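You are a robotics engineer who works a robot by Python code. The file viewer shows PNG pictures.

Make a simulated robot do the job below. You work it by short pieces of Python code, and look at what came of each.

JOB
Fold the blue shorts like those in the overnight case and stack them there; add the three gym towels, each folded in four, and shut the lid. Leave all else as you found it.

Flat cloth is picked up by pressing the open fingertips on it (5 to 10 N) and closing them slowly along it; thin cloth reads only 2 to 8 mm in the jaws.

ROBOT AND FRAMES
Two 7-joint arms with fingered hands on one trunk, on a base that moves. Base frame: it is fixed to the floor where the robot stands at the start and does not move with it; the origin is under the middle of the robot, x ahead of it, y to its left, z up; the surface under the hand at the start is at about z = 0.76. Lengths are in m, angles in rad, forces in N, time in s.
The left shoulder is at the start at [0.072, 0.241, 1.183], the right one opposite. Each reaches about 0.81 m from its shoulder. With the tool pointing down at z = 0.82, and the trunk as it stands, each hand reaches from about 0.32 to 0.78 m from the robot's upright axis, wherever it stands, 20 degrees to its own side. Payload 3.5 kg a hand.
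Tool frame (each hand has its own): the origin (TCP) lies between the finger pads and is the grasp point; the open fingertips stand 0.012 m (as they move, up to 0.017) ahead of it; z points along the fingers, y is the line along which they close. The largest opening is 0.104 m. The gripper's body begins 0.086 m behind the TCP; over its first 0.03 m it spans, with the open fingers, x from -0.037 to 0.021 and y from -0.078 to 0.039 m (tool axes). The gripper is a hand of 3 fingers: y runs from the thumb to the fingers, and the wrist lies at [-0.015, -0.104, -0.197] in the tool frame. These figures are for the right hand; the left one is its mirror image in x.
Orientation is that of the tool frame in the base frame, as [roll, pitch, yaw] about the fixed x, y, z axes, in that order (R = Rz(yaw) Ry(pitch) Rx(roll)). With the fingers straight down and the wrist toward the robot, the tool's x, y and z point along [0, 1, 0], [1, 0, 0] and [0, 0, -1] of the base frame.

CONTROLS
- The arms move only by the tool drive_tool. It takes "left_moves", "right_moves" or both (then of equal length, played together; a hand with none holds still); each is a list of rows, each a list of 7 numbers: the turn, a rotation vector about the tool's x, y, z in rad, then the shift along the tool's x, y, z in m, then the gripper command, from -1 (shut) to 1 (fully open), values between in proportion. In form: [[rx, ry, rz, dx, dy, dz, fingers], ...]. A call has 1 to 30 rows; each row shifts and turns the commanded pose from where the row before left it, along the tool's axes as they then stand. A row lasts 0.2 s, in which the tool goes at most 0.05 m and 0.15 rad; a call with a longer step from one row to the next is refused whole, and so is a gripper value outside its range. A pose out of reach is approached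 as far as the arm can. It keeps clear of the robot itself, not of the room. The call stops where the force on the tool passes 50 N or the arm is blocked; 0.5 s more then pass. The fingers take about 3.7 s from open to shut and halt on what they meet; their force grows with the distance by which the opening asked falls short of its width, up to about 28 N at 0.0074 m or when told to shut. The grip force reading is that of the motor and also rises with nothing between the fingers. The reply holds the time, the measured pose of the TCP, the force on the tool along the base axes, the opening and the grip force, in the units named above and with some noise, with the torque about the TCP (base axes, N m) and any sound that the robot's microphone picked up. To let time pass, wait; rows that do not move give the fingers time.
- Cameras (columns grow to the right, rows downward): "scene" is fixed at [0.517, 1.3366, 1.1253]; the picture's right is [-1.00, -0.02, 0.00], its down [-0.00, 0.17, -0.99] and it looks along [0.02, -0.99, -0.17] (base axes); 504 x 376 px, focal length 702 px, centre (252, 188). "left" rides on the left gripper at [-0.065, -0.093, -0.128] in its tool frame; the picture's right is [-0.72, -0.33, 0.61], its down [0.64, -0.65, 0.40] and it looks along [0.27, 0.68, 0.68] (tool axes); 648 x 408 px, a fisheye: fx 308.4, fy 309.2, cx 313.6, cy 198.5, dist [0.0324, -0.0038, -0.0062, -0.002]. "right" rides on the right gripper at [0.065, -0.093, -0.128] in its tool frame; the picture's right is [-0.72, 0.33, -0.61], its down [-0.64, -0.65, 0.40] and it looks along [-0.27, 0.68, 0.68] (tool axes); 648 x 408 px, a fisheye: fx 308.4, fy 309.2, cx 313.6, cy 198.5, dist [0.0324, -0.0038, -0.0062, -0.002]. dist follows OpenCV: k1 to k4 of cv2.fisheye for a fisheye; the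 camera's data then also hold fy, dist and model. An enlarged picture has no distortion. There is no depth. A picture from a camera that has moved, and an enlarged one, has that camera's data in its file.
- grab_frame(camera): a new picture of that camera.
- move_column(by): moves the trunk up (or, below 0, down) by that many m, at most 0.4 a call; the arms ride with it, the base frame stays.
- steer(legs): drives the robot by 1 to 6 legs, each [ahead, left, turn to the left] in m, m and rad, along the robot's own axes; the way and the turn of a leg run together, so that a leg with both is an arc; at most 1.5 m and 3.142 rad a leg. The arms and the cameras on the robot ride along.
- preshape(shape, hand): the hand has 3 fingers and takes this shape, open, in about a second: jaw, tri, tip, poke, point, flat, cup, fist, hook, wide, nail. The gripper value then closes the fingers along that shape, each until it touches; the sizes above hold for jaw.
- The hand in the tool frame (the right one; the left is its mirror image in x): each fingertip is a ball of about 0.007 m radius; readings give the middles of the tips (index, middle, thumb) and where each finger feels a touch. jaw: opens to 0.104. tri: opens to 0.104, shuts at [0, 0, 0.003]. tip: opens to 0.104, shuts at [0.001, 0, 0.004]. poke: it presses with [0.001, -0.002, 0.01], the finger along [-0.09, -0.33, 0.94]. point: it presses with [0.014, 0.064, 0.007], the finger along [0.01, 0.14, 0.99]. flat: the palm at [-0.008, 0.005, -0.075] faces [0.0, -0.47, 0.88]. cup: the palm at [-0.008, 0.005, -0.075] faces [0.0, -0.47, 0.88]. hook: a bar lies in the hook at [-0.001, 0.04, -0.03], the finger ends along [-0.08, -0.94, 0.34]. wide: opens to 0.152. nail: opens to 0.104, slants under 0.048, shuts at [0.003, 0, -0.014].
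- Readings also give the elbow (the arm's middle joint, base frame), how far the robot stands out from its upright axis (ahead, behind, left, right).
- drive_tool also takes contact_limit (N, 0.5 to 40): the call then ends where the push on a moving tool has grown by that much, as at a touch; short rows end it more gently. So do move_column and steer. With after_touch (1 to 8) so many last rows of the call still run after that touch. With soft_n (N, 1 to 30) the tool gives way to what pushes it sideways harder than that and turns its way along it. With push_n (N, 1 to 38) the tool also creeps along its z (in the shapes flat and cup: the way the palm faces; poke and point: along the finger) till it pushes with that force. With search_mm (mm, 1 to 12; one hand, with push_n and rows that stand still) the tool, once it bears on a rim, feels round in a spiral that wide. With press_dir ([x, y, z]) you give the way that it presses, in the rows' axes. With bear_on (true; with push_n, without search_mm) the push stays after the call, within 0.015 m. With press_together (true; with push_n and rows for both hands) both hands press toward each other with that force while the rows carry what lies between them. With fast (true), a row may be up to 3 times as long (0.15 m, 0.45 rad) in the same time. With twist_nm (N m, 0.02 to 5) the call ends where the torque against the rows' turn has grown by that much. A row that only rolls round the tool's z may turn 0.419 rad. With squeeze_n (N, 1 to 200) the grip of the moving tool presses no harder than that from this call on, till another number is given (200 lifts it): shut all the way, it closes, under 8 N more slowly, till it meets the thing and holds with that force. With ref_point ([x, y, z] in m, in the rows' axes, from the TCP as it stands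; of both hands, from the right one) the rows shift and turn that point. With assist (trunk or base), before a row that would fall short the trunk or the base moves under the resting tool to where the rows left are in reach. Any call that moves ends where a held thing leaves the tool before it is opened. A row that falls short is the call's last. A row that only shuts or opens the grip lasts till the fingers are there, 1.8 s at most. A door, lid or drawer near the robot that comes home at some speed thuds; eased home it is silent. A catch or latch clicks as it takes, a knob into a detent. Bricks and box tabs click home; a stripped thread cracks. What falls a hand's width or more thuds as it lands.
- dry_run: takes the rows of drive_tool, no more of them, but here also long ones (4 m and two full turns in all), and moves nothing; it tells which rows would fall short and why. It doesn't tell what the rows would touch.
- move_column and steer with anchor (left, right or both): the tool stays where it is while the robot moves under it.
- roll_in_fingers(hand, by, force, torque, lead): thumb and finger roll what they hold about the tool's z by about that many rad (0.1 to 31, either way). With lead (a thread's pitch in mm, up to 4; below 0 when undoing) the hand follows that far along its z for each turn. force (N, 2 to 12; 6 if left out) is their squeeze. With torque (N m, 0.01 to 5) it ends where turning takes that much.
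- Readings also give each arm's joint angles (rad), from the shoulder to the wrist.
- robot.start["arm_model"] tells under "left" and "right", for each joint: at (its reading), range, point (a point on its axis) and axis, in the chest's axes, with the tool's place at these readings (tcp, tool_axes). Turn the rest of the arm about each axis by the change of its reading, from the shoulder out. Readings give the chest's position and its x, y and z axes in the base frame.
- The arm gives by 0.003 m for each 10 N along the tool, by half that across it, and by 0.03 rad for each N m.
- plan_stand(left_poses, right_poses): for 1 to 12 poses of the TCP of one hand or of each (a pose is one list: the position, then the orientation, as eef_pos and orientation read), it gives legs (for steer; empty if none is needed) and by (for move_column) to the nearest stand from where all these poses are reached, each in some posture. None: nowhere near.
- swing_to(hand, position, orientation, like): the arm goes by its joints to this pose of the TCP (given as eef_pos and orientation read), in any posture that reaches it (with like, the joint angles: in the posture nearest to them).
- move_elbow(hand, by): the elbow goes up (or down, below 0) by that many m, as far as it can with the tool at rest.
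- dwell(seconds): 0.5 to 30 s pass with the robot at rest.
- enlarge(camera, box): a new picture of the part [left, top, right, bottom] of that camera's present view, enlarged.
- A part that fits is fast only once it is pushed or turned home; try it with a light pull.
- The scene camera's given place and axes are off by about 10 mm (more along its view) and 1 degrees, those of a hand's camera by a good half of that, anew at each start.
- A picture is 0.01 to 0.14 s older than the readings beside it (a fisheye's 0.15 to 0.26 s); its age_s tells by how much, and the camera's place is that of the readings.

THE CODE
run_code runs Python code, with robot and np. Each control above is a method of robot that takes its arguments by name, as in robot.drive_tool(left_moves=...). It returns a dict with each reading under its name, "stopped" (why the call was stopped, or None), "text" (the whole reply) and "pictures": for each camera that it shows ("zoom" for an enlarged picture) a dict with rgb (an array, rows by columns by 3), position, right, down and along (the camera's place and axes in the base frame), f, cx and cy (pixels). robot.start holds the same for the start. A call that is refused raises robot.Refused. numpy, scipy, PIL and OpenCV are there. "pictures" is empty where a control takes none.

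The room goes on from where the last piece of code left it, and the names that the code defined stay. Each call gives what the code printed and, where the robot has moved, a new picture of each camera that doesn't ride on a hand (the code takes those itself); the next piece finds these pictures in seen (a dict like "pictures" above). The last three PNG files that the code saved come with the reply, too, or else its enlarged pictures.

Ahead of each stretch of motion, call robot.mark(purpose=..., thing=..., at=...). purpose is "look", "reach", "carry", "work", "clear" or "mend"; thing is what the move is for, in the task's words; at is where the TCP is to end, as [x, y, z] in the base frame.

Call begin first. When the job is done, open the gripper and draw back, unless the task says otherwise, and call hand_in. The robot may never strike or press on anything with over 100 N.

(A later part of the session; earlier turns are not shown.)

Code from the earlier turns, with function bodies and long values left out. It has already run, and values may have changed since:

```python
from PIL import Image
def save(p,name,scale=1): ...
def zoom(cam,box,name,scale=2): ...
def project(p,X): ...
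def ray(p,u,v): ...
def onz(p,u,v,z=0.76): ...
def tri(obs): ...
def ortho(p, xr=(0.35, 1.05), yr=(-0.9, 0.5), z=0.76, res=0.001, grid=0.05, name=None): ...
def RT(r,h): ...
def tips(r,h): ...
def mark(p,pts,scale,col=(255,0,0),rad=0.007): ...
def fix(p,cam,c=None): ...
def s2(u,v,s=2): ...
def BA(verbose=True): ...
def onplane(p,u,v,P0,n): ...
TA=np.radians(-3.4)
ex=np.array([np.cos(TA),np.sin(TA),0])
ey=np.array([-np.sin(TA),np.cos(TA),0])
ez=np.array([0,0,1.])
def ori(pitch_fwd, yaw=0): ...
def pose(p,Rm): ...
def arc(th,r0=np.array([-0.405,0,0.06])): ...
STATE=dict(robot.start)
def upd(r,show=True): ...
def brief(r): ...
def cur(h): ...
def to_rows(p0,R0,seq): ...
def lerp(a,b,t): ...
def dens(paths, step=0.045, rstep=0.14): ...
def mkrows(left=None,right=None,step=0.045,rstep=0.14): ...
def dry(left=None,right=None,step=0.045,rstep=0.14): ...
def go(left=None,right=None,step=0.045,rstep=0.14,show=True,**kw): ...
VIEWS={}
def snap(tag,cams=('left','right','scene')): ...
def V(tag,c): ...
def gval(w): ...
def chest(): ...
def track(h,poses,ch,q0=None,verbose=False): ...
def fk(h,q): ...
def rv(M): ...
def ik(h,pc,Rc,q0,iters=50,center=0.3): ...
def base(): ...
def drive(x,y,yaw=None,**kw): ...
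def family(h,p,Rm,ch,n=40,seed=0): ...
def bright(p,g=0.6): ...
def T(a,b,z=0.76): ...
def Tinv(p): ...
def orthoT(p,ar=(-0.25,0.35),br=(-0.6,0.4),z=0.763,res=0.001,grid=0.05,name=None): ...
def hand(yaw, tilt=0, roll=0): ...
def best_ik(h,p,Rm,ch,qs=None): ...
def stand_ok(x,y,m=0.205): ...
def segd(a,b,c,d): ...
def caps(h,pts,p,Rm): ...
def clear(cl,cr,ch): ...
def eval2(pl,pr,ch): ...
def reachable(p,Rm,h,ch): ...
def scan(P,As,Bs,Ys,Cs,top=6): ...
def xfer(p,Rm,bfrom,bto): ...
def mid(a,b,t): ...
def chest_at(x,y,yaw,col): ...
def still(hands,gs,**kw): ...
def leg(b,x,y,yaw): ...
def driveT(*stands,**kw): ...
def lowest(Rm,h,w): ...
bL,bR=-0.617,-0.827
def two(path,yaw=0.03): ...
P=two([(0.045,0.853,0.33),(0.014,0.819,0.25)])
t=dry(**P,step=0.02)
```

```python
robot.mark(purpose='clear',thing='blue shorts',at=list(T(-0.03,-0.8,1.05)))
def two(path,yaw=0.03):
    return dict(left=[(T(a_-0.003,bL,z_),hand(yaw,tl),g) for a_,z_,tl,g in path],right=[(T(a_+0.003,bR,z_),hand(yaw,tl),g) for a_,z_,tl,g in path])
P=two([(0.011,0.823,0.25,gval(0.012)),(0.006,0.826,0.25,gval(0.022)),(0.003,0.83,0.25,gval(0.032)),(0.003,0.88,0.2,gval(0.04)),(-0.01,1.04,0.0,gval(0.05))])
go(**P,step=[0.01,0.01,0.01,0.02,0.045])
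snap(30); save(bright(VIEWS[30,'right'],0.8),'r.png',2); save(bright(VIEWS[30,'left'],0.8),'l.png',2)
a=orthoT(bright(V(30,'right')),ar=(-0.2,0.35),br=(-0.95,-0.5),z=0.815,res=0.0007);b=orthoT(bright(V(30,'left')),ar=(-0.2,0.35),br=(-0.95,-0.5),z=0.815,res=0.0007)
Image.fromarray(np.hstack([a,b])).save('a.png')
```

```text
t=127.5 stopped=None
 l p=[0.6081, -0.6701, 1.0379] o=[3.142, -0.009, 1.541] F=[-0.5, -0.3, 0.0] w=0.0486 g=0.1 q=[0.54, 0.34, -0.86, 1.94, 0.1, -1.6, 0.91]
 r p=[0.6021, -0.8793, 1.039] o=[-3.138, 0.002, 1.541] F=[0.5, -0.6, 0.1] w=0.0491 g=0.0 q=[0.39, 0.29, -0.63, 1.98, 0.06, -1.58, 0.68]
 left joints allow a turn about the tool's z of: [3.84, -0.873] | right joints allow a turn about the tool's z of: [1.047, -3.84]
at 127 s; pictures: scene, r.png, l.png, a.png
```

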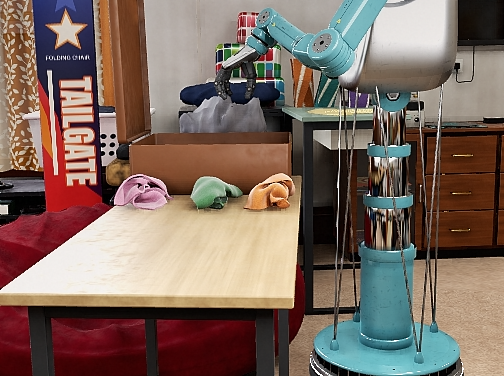

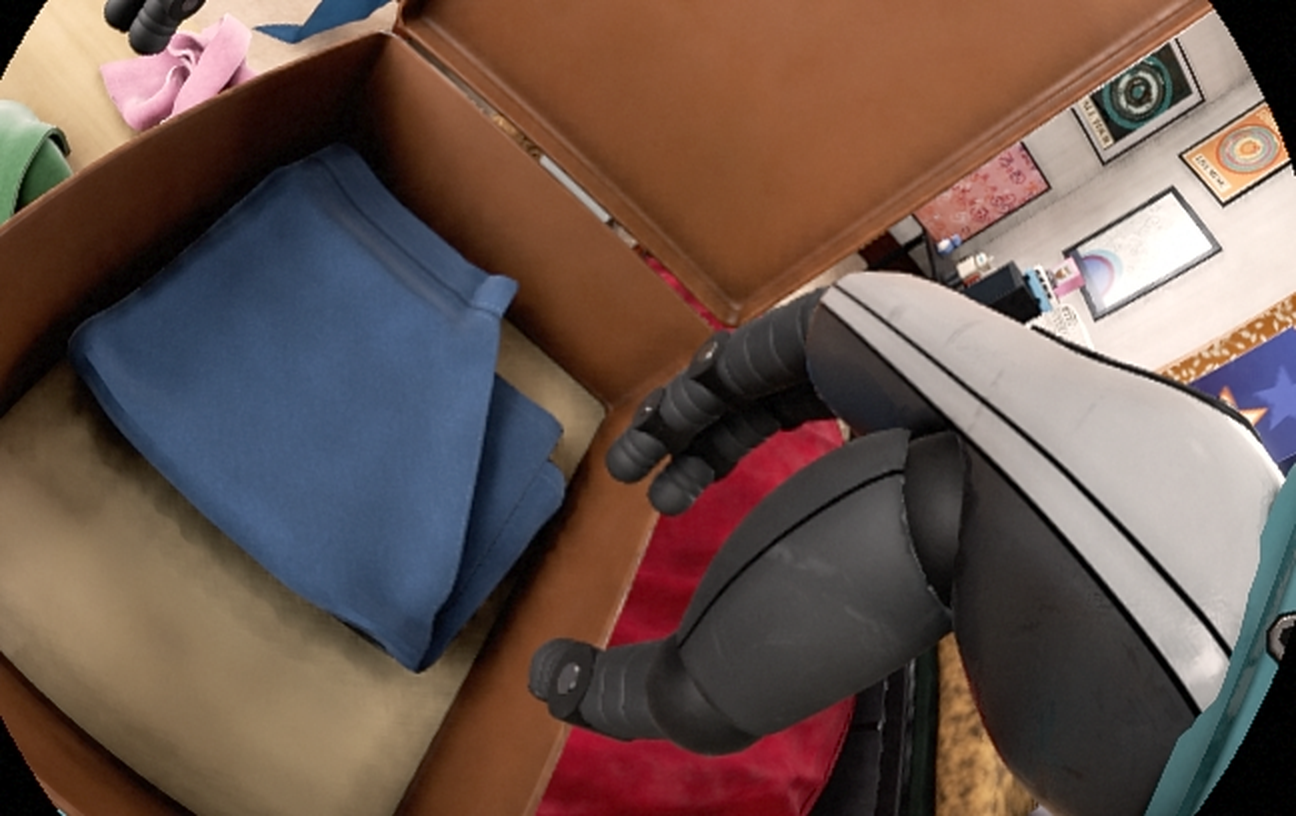

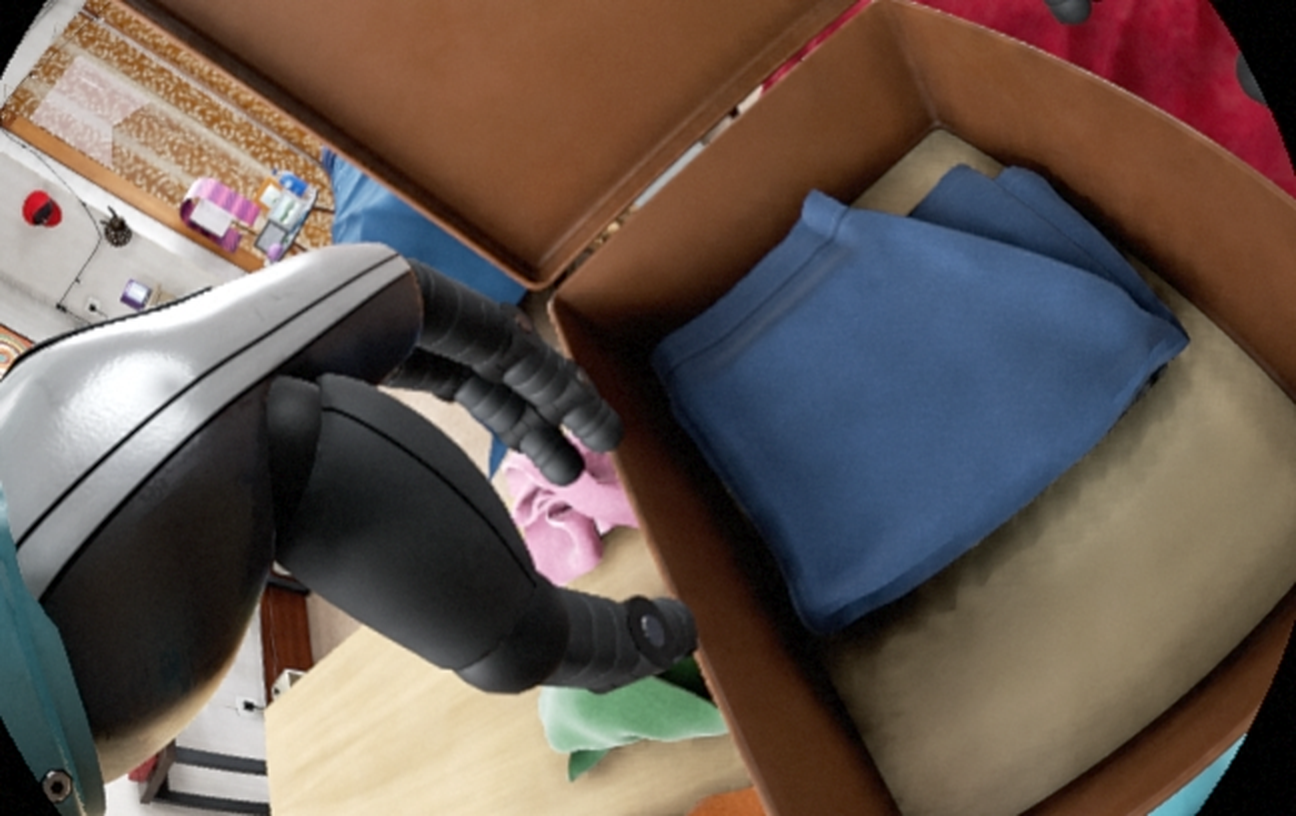

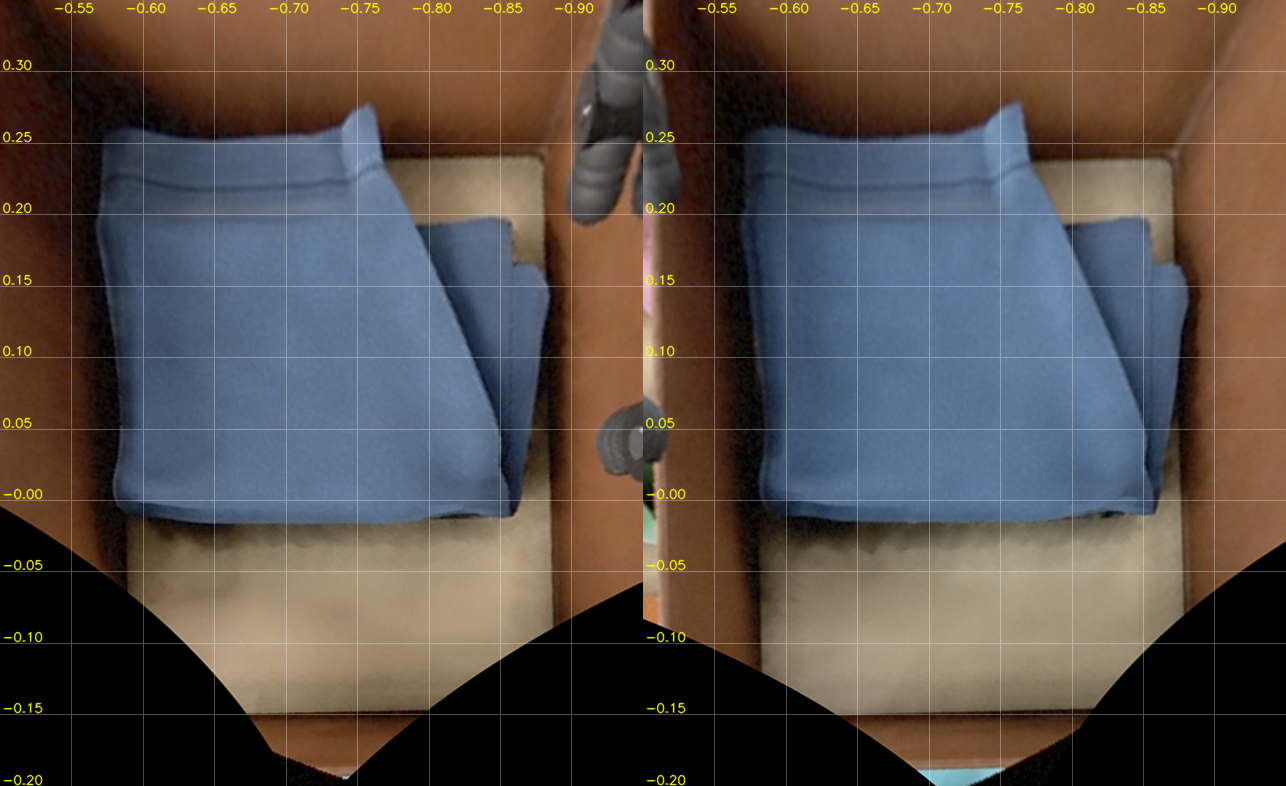

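```python
robot.mark(purpose='reach',thing='gym towels',at=list(T(-0.08,-0.45,0.85)))
driveT((-0.53,-0.42,0.0))
snap(31); save(VIEWS[31,'right'],'r.png',2); save(VIEWS[31,'left'],'l.png',2)
```

```text
t=129.9 stopped=None
 l p=[0.5568, -0.3788, 1.0378] o=[3.14, -0.007, 1.522] F=[-0.2, 0.1, 0.0] w=0.0486 g=0.1 q=[0.54, 0.34, -0.86, 1.94, 0.1, -1.6, 0.91]
 r p=[0.547, -0.588, 1.0391] o=[-3.138, 0.002, 1.522] F=[0.5, -0.8, 0.9] w=0.0491 g=0.0 q=[0.39, 0.29, -0.63, 1.98, 0.06, -1.58, 0.67]
 base T [-0.5262 -0.4213] -0.0036588054321927965 hands T [-0.0808 -0.3298  1.0378] [-0.0782 -0.5392  1.0391]
at 130 s; pictures: scene, r.png, l.png
```

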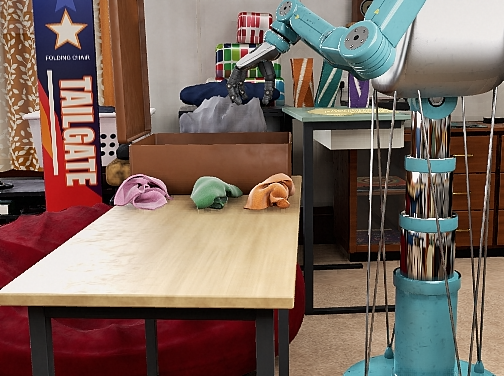

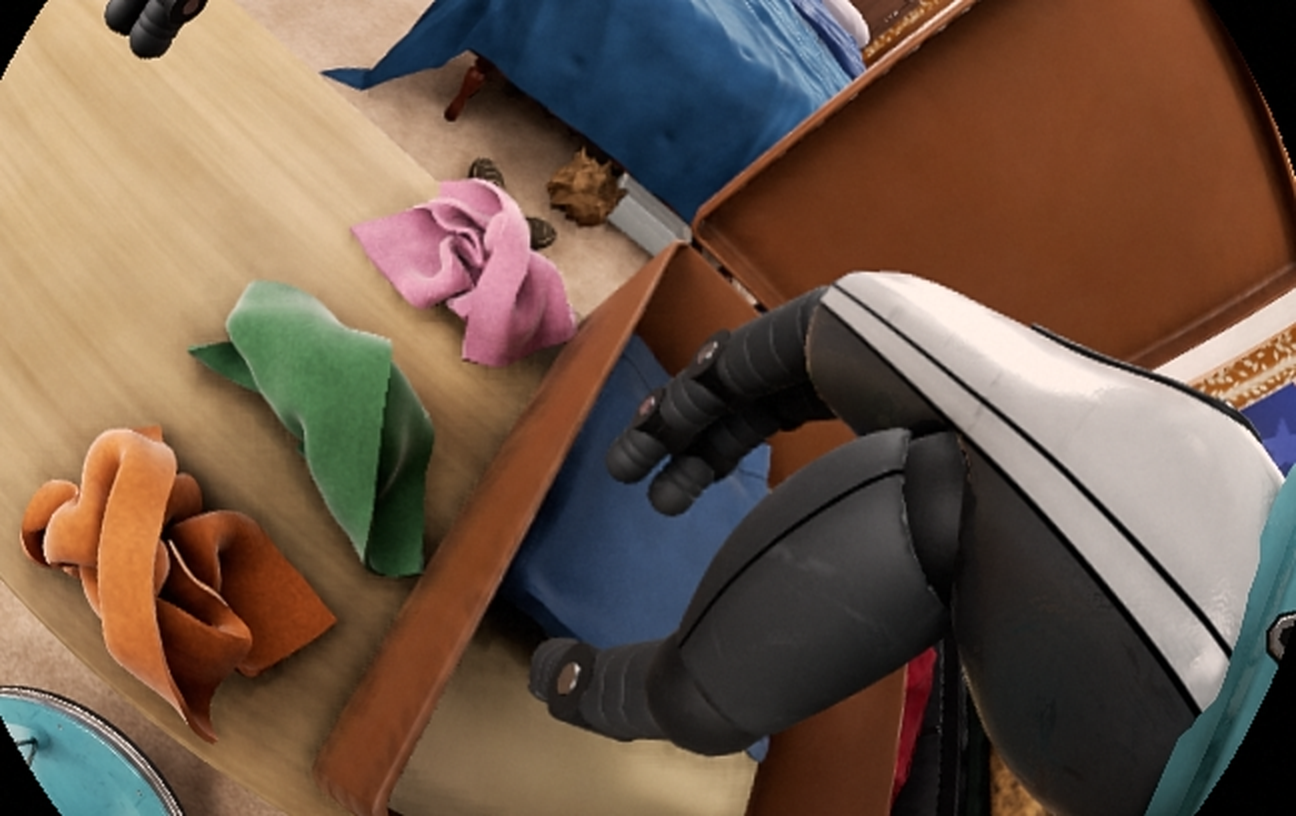

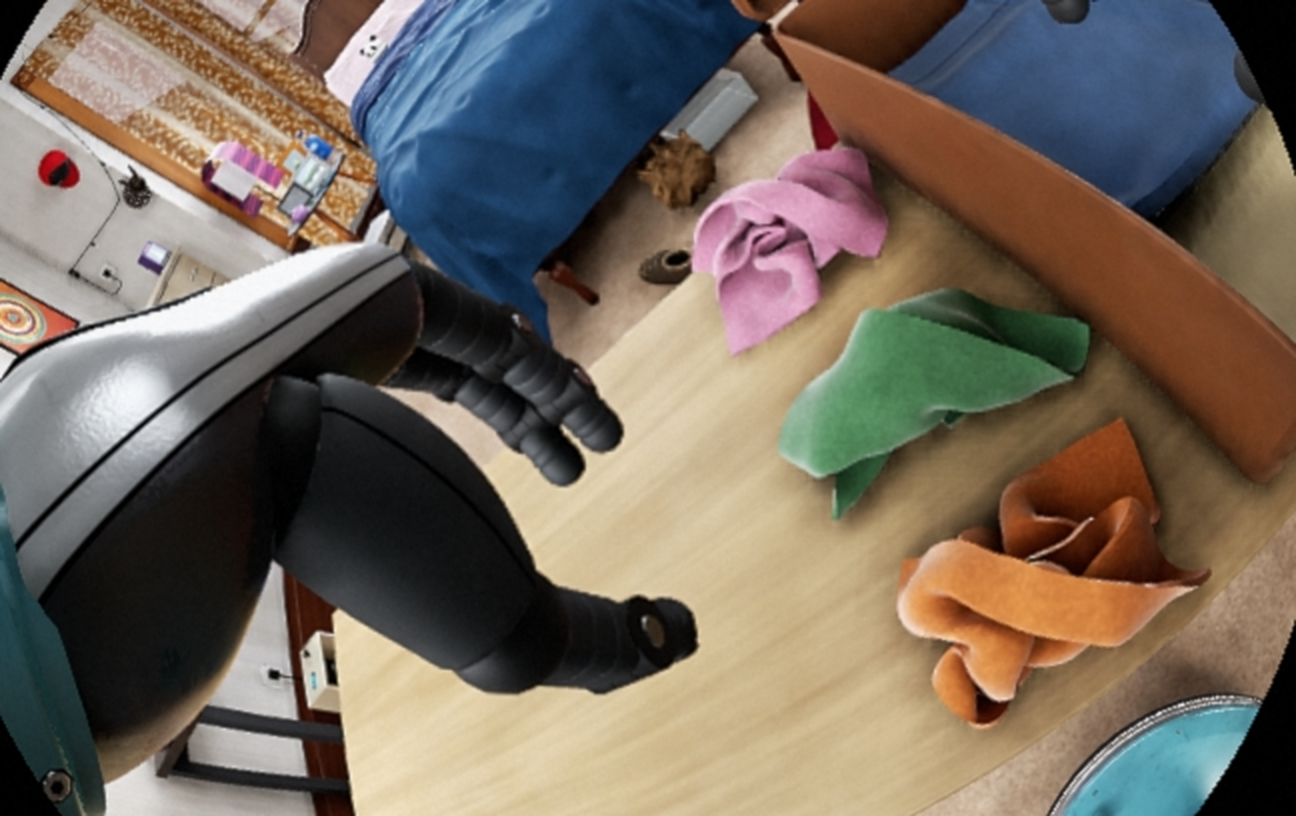

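```python
ZZ={}
def zat(cam,X,rad,name,scale=1.5,g=0.8,key=None):
    # enlarge the part of cam's view around the point X (radius rad, m)
    p=fix(robot.grab_frame(camera=cam)['pictures'][cam],cam); u,v=project(p,X); d=np.linalg.norm(X-p['position']); r=rad/d*p['f']
    Hh,Ww=p['rgb'].shape[:2]; ru=r*(1.34 if cam=='scene' else 1)
    box=[int(max(0,u-ru)),int(max(0,v-r)),int(min(Ww,u+ru)),int(min(Hh,v+r))]
    z=fix(robot.enlarge(camera=cam,box=box)['pictures']['zoom'],cam)
    sc=2 if cam=='scene' else scale
    if name: save(bright(z,g),name,sc)
    z['sc']=sc; ZZ[key or cam]=z; return z
def tz(**kw):
    X,e=tri([(ZZ[k],*s2(*uv,ZZ[k]['sc'])) for k,uv in kw.items()]); return np.round(Tinv(X),4),round(max(e),4)
def pz(k,u,v,z=0.763): return np.round(Tinv(onz(ZZ[k],*s2(u,v,ZZ[k]['sc']),z)),4)
X=T(-0.12,-0.43,0.79)
zat('right',X,0.125,'r.png',key='oR');zat('left',X,0.125,'l.png',key='oL');zat('scene',X,0.085,'s.png',key='oS')
```

```text
at 130 s; pictures: r.png, l.png, s.png
```

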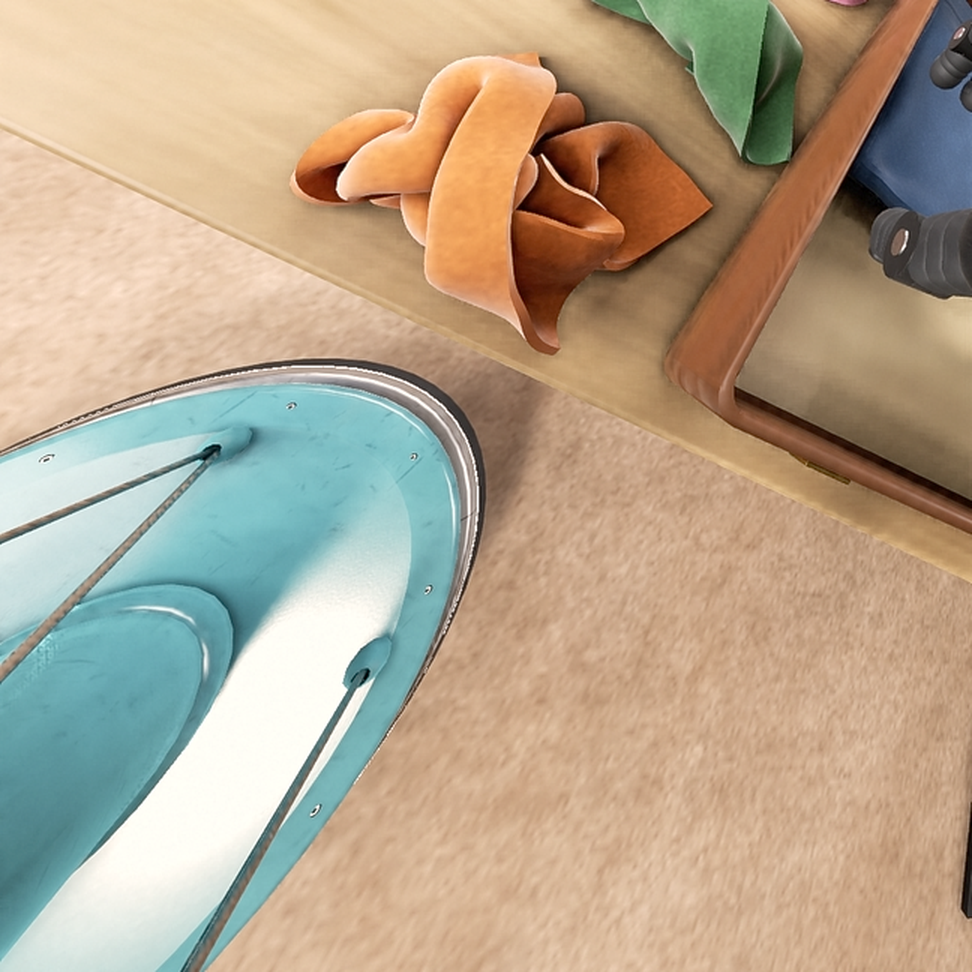

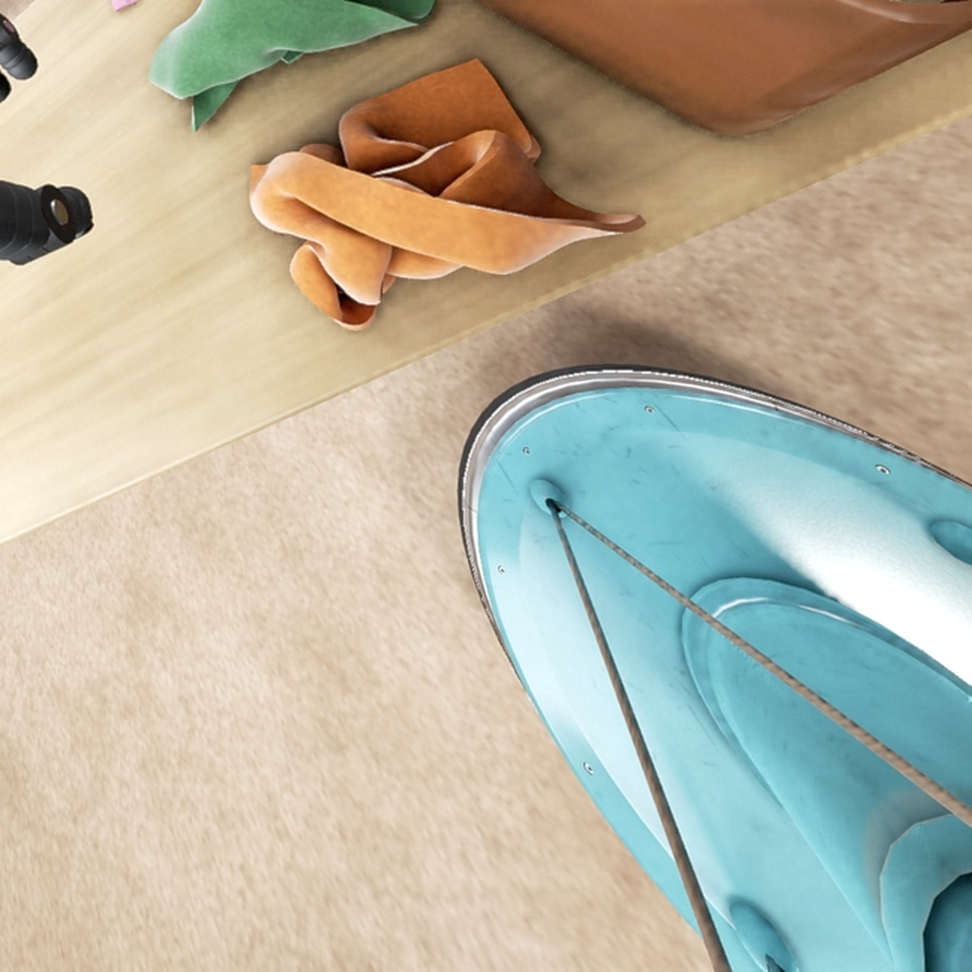

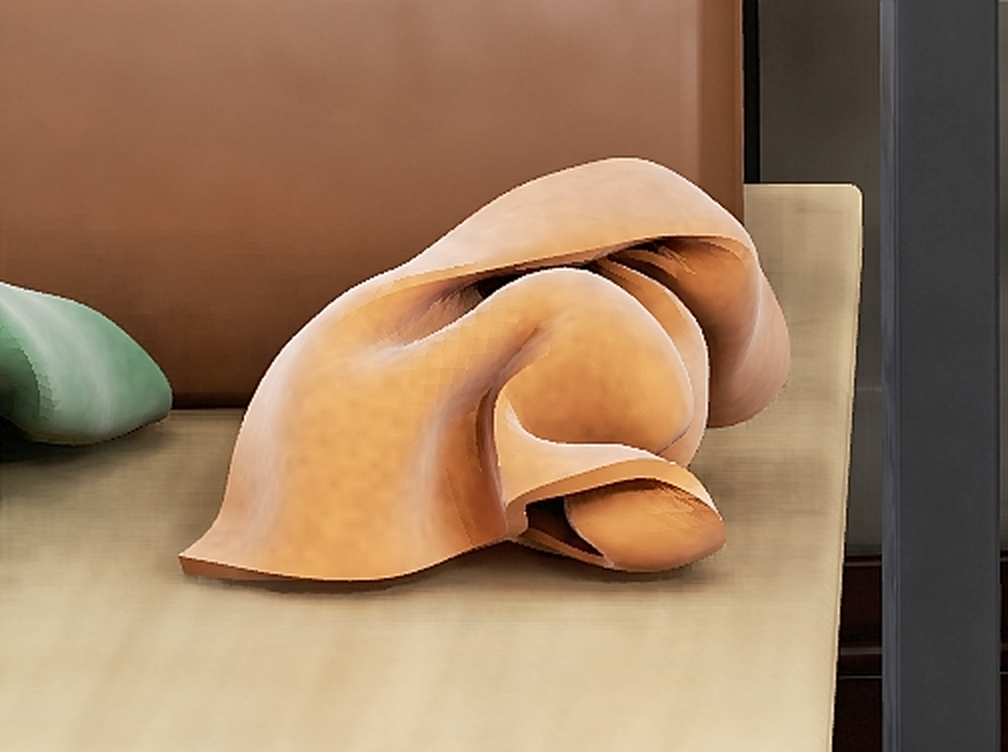

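```python
X=T(0.03,-0.44,0.79)
zat('right',X,0.135,'r.png',key='gR');zat('left',X,0.135,'l.png',key='gL');zat('scene',X,0.085,'s.png',key='gS')
```

```text
at 130 s; pictures: r.png, l.png, s.png
```

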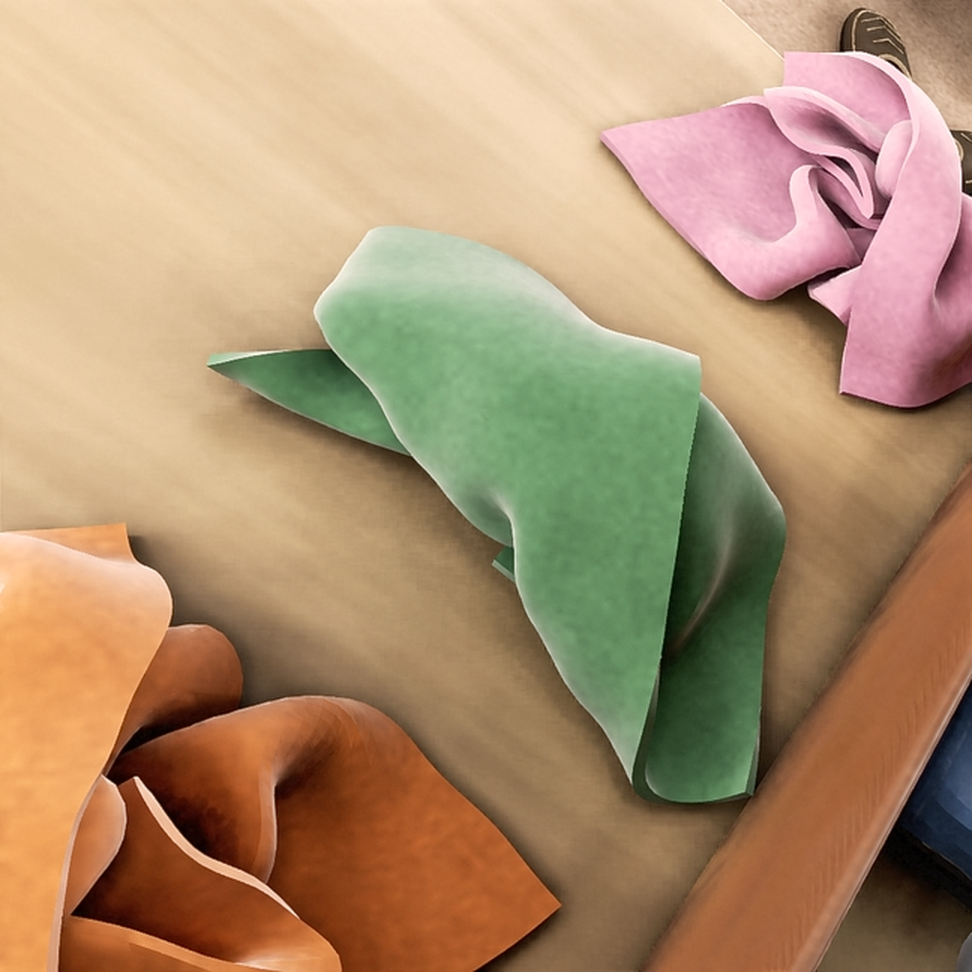

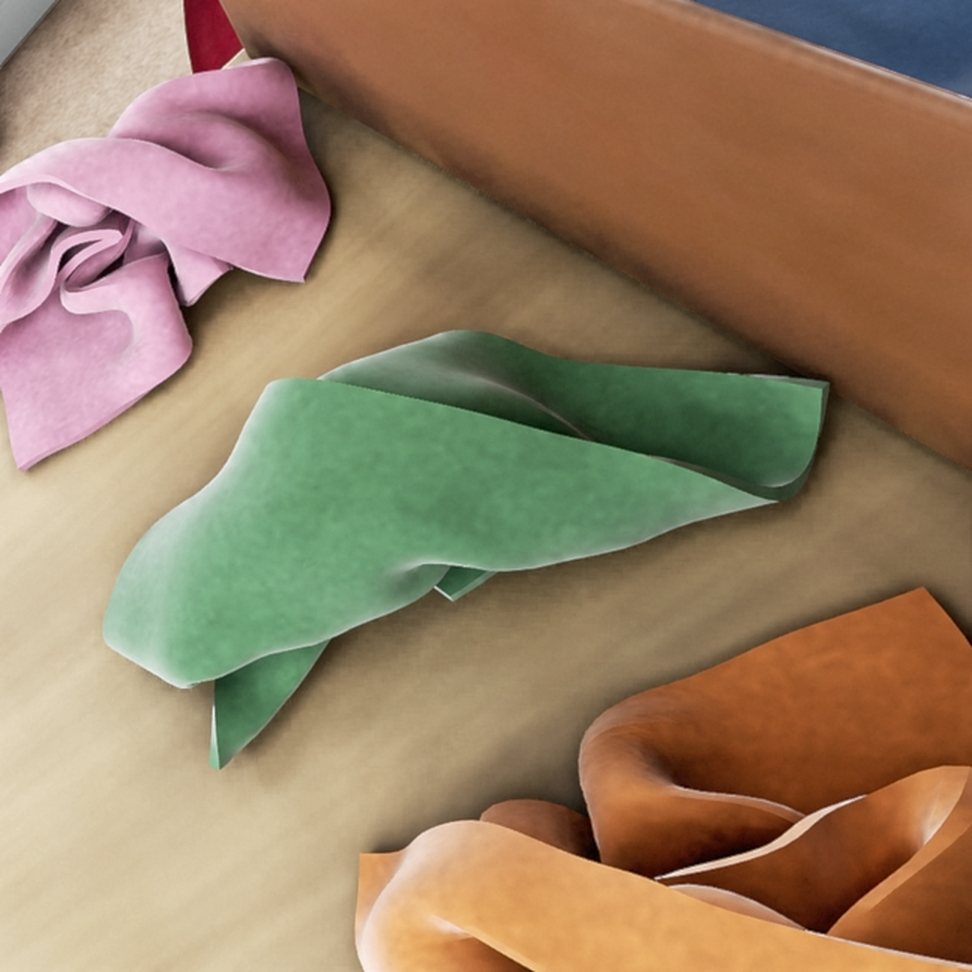

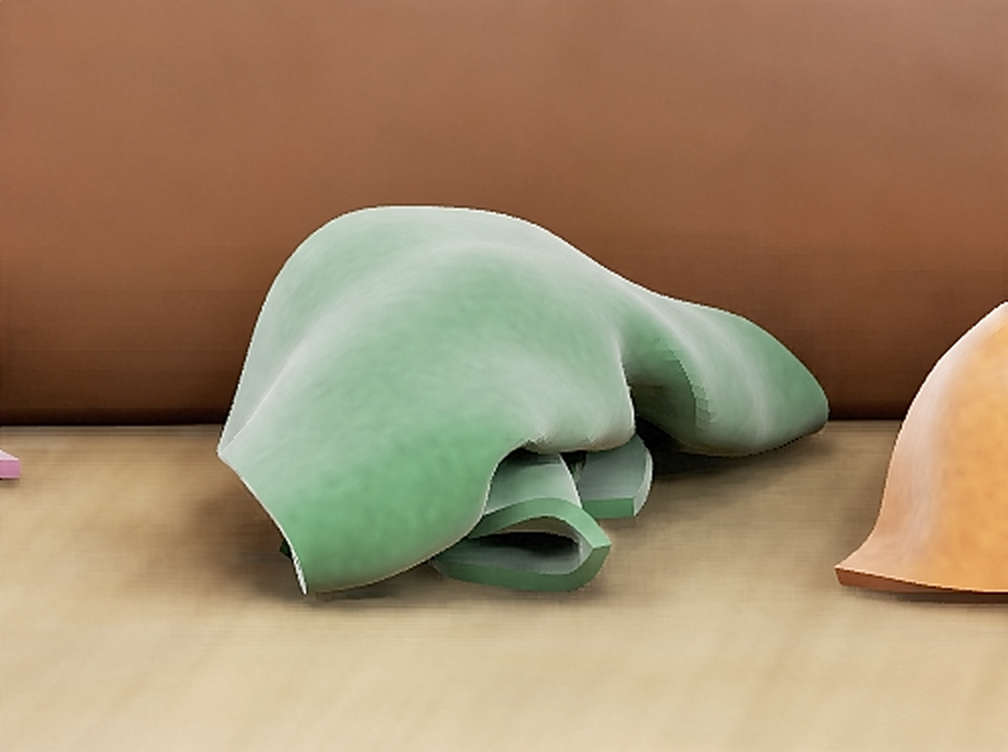

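```python
X=T(0.22,-0.44,0.79)
zat('right',X,0.125,'r.png',key='pR');zat('left',X,0.125,'l.png',key='pL');zat('scene',X,0.085,'s.png',key='pS')
```

```text
at 130 s; pictures: r.png, l.png, s.png
```

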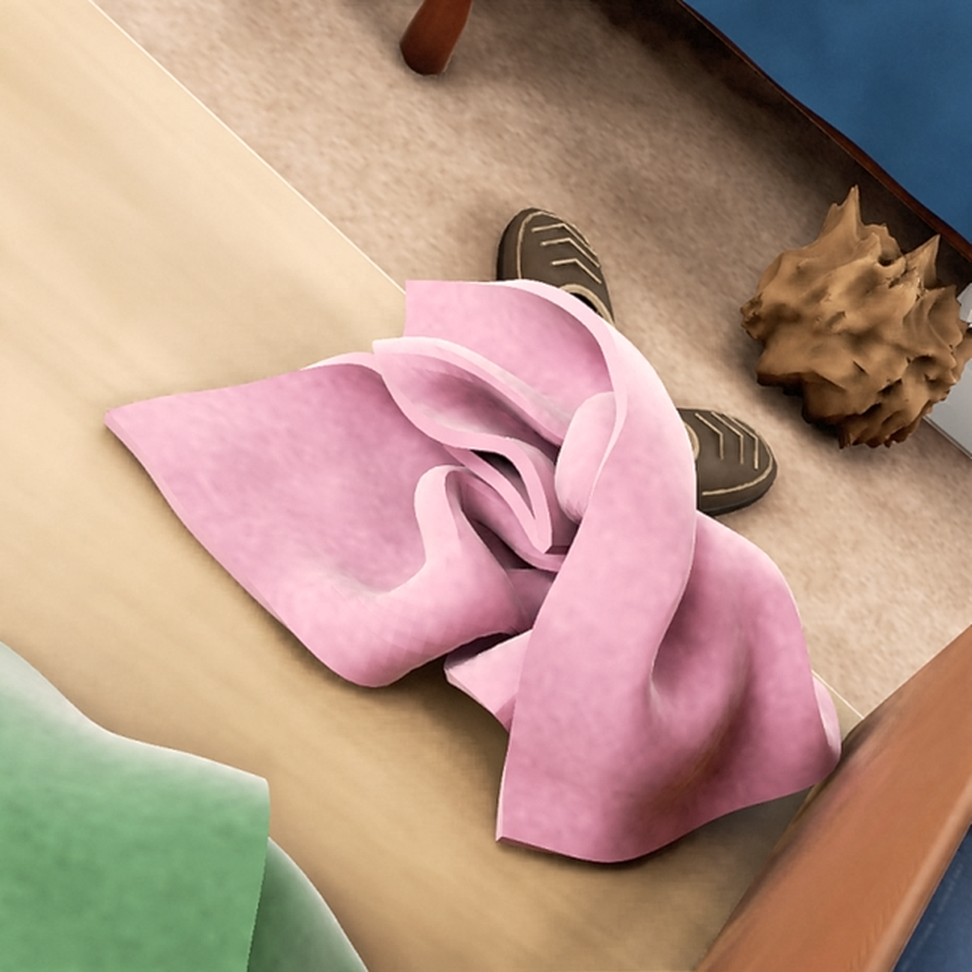

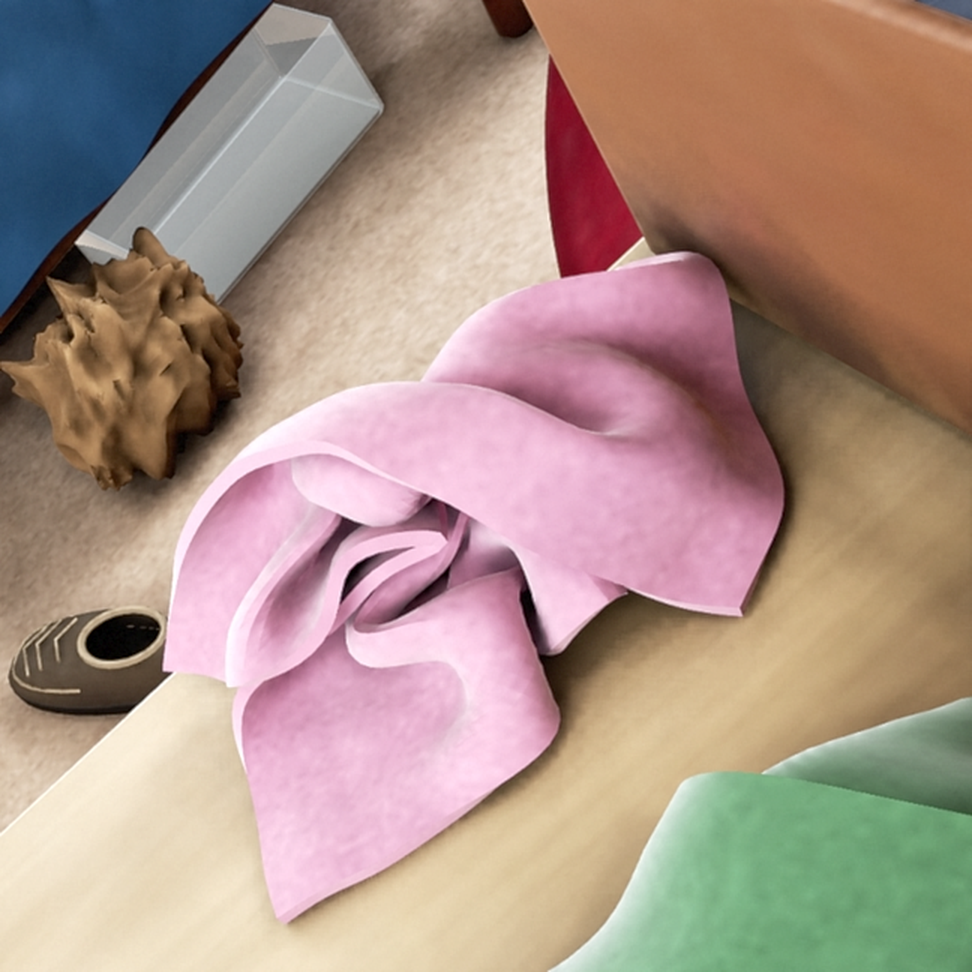

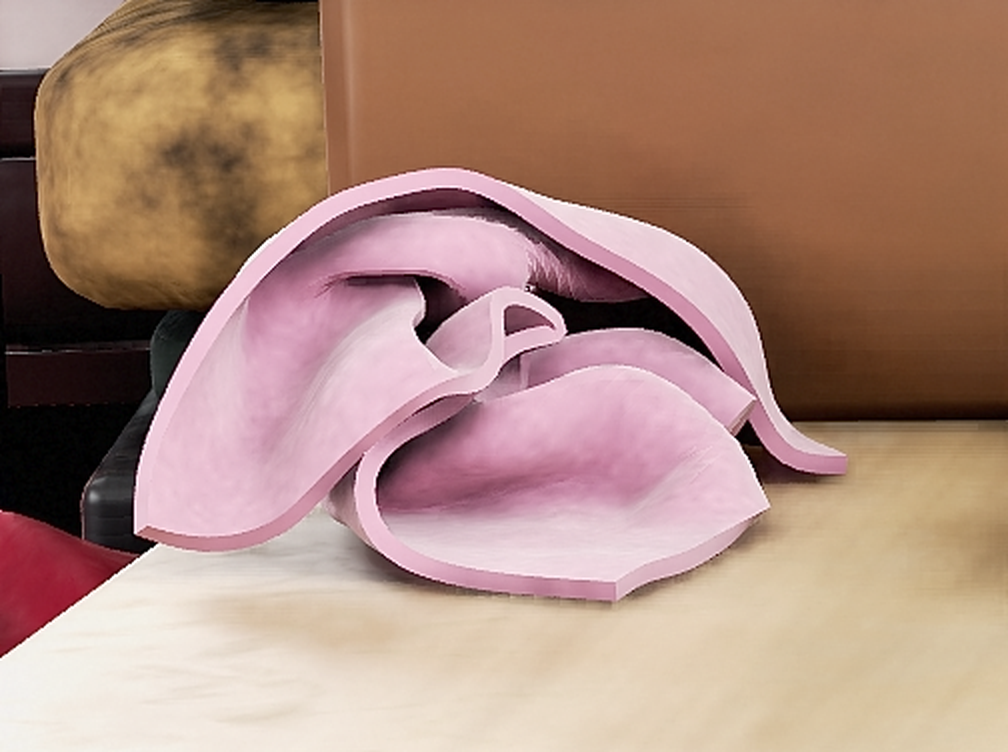

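```python
print('P1',tz(pR=(106,414),pL=(285,920),pS=(617,585)),pz('pR',106,414),pz('pL',285,920))
print('P1 edges',pz('pR',300,372),pz('pL',250,780),'|',pz('pR',260,605),pz('pL',450,825))
print('P2',tz(pR=(407,280),pL=(165,670),pS=(140,535)),'P3',tz(pR=(498,839),pL=(742,613),pS=(847,462)))
print('top',tz(pR=(620,400),pL=(300,445),pS=(430,178)))
print('O1',tz(gR=(560,907),gL=(923,588)),'O2',tz(gR=(124,523),gL=(359,854),gS=(837,575)),'O3',tz(gR=(137,777),gL=(657,879)),'O4',tz(oR=(557,350),oL=(641,220)))
print('G1',tz(gR=(210,362),gL=(218,767),gS=(608,545)),'G2',tz(gR=(752,795),gL=(828,382)),'G3',tz(gR=(493,565),gL=(452,598),gS=(635,505)),'Gt',tz(gR=(700,358),gL=(272,380)))
CASEBOX=[(-0.172,0.28,-0.905,-0.55,0.0,0.90),(0.275,0.345,-0.905,-0.55,0.9,1.37),(-0.197,0.29,-0.86,0.32,0.0,0.76)]
def envclear(cs,skip_hand=False):
    d=9
    for a_,b_,r in cs[:3] if skip_hand else cs:
        for t in np.linspace(0,1,7):
            q=Tinv(a_+(b_-a_)*t)
            for bx in CASEBOX:
                e=np.maximum(0,np.maximum(np.array(bx[0::2])-q,q-np.array(bx[1::2]))); d=min(d,np.linalg.norm(e)-r)
    return d
def scan1(h,poses,As,Bs,Ys,Cs,top=6):
    out=[]
    for a in As:
      for b in Bs:
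        x,y,_=T(a,b)
        if not stand_ok(x,y,0.225): continue
        for yaw in Ys:
          for col in Cs:
            ch=chest_at(x,y,yaw+TA,col)
            if all(reachable(*p,h,ch) for p in poses):
                bs=[best_ik(h,*p,ch) for p in poses]; m=min(q[0] for q in bs); c=min(envclear(caps(h,q[2],*p),True) for q,p in zip(bs,poses))
                out.append(tuple(float(round(v,2)) for v in (min(m,c*5),a,b,yaw,col,m,c)))
    out.sort(reverse=True); return out[:top]
for b in(-0.2,-0.25,-0.3,-0.35): print(scan1('left',[(T(0.18,-0.355,0.775),hand(-1.0))],[-0.44,-0.47],[b],[-0.5,-0.3,-0.15,0],[0,0.05,0.1],4))
```

```text
P1 (array([ 0.1736, -0.3404,  0.763 ]), 0.0013) [ 0.1737 -0.3406  0.763 ] [ 0.1719 -0.3403  0.763 ]
P1 edges [ 0.232  -0.3596  0.763 ] [ 0.2248 -0.3566  0.763 ] | [ 0.1586 -0.4006  0.763 ] [ 0.159  -0.3931  0.763 ]
P2 (array([ 0.2825, -0.3576,  0.771 ]), 0.0011) P3 (array([ 0.1514, -0.4849,  0.7621]), 0.001)
top (array([ 0.2334, -0.4314,  0.8374]), 0.0018)
O1 (array([-0.0739, -0.5238,  0.7606]), 0.001) O2 (array([-0.0521, -0.3573,  0.7626]), 0.0006) O3 (array([-0.108 , -0.418 ,  0.8023]), 0.0004) O4 (array([-0.1808, -0.5003,  0.7769]), 0.0004)
G1 (array([-0.0047, -0.337 ,  0.7734]), 0.0005) G2 (array([-0.0154, -0.5529,  0.7694]), 0.0008) G3 (array([ 0.0005, -0.4355,  0.7626]), 0.0014) Gt (array([ 0.0786, -0.4395,  0.8197]), 0.0004)
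[(0.58, -0.44, -0.2, -0.5, 0.05, 0.74, 0.12), (0.58, -0.44, -0.2, -0.5, 0.0, 0.82, 0.12), (0.58, -0.47, -0.2, -0.5, 0.05, 0.68, 0.12), (0.58, -0.47, -0.2, -0.5, 0.0, 0.78, 0.12)]
[(0.58, -0.44, -0.25, -0.3, 0.0, 0.66, 0.12), (0.58, -0.44, -0.25, -0.5, 0.1, 0.78, 0.12), (0.58, -0.44, -0.25, -0.5, 0.05, 0.88, 0.12), (0.58, -0.44, -0.25, -0.5, 0.0, 0.95, 0.12)]
[(0.58, -0.44, -0.3, -0.3, 0.05, 0.71, 0.12), (0.58, -0.44, -0.3, -0.3, 0.0, 0.79, 0.12), (0.58, -0.44, -0.3, -0.5, 0.1, 0.92, 0.12), (0.58, -0.44, -0.3, -0.5, 0.05, 1.02, 0.12)]
[(0.58, -0.44, -0.35, -0.15, 0.05, 0.58, 0.12), (0.58, -0.44, -0.35, -0.15, 0.0, 0.69, 0.12), (0.58, -0.44, -0.35, -0.3, 0.1, 0.7, 0.12), (0.58, -0.44, -0.35, -0.3, 0.05, 0.84, 0.12)]
at 130 s; pictures: none, as the robot has not moved
```

```python
def corner_grip(c,yaw,w=0.034,inset=0.004,z=0.776,thumb_out=True):
    d=np.array([np.cos(yaw),np.sin(yaw)]); q=np.array(c[:2])+d*(inset+w/2+0.0075)
    return T(q[0],q[1],z),hand(yaw if thumb_out else yaw+np.pi),gval(w)
GP,GRm,gg=corner_grip((0.173,-0.340),-1.065)
robot.mark(purpose='reach',thing='pink gym towel, corner',at=list(GP))
driveT((-0.445,-0.27,-0.42))
upd(robot.move_column(by=-0.11,anchor='right'))
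Lw=[(GP+0.05*ez+0.01*ey-0.01*ex,GRm,gg),(GP+0.02*ez,),(GP+0.004*ez,)]
t=dry(left=Lw,step=[0.04,0.02,0.012])
if t.startswith('every'):
    go(left=Lw,step=[0.04,0.02,0.012])
    still(['left'],[gg]*4,push_n=7)
    snap(32); save(VIEWS[32,'left'],'l.png',2); zat('scene',GP,0.07,'s.png')
```

```text
t=131.8 stopped=None
 l p=[0.6348, -0.4159, 1.0379] o=[3.14, -0.007, 1.112] F=[-0.8, 0.4, 0.6] w=0.0486 g=0.0 q=[0.54, 0.34, -0.86, 1.94, 0.1, -1.6, 0.91]
 r p=[0.5424, -0.604, 1.0389] o=[-3.138, 0.002, 1.112] F=[0.1, -0.5, 0.2] w=0.0491 g=0.0 q=[0.39, 0.29, -0.63, 1.98, 0.06, -1.58, 0.67]
 base T [-0.4451 -0.2664] -0.4096588054321928 hands T [-0.0007 -0.3622  1.0379] [-0.0818 -0.5554  1.0389]
t=134.0 stopped=None
 l p=[0.6349, -0.4159, 0.9284] o=[3.14, -0.007, 1.112] F=[0.0, -0.3, 0.2] w=0.0486 g=0.1 q=[0.35, 0.14, -0.61, 2.0, -0.11, -1.63, 0.62]
 r p=[0.542, -0.6044, 1.0394] o=[-3.14, 0.002, 1.112] F=[0.4, -1.1, 0.0] w=0.0491 g=0.1 q=[0.62, 0.22, -0.56, 2.18, 0.15, -1.97, 0.64]
10 rows: left hand would fall short: row 10 (row 10: the arm is stretched; short by 0.003 m and 0.0 rad; the last pose is in reach with the trunk moved by -0.1 m; with assist the robot looks for a place from which the rows are in reach)
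left fingertips at the last pose, as now bent (base frame): [[0.829, -0.462, 0.776], [0.845, -0.454, 0.776], [0.807, -0.4, 0.777]]
at 134 s; pictures: scene
```

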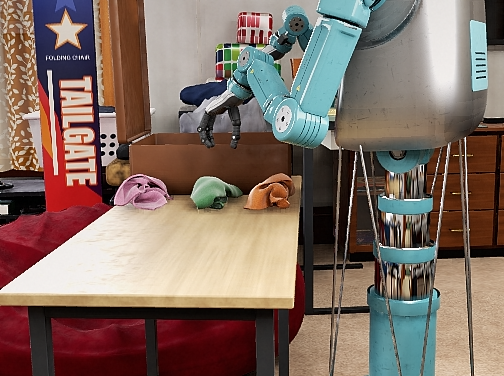

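```python
upd(robot.move_column(by=-0.05,anchor='right'))
t=dry(left=Lw,step=[0.04,0.02,0.012])
if t.startswith('every'):
    go(left=Lw,step=[0.04,0.02,0.012])
    still(['left'],[gg]*4,push_n=7)
    snap(32); save(VIEWS[32,'left'],'l.png',2); zat('scene',GP,0.07,'s.png')
```

```text
t=135.7 stopped=None
 l p=[0.6347, -0.416, 0.8781] o=[3.14, -0.007, 1.112] F=[-0.4, 0.0, 0.1] w=0.0488 g=0.0 q=[0.25, -0.04, -0.47, 2.04, -0.26, -1.6, 0.4]
 r p=[0.5419, -0.604, 1.0395] o=[-3.14, 0.002, 1.112] F=[0.0, 0.1, 0.9] w=0.0493 g=0.0 q=[0.99, 0.45, -0.8, 2.24, 0.55, -2.02, 1.03]
9 rows: every row is in reach
left fingertips at the last pose, as now bent (base frame): [[0.829, -0.461, 0.776], [0.845, -0.454, 0.776], [0.807, -0.4, 0.777]]
t=138.0 stopped=None
 l p=[0.8213, -0.4298, 0.7799] o=[-3.142, 0.002, 0.449] F=[0.4, -0.3, 0.2] w=0.0334 g=0.0 q=[0.82, 0.19, -0.46, 0.88, 0.76, -0.92, -0.56]
 r p=[0.5422, -0.604, 1.039] o=[-3.14, 0.002, 1.112] F=[0.6, -1.0, 0.5] w=0.0493 g=0.0 q=[0.99, 0.45, -0.8, 2.24, 0.55, -2.02, 1.03]
 left joints allow a turn about the tool's z of: [0.349, -1.571]
t=139.3 stopped=None
 l p=[0.8219, -0.4303, 0.7745] o=[3.136, 0.0, 0.449] F=[-1.3, 1.0, 4.4] w=0.0332 g=0.1 q=[0.82, 0.18, -0.46, 0.84, 0.77, -0.9, -0.58]
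 r p=[0.5418, -0.6039, 1.039] o=[-3.14, 0.002, 1.112] F=[0.7, -0.7, 0.5] w=0.0493 g=0.1 q=[0.99, 0.45, -0.8, 2.24, 0.55, -2.02, 1.03]
 left joints allow a turn about the tool's z of: [0.349, -1.571]
at 139 s; pictures: scene, l.png, s.png
```

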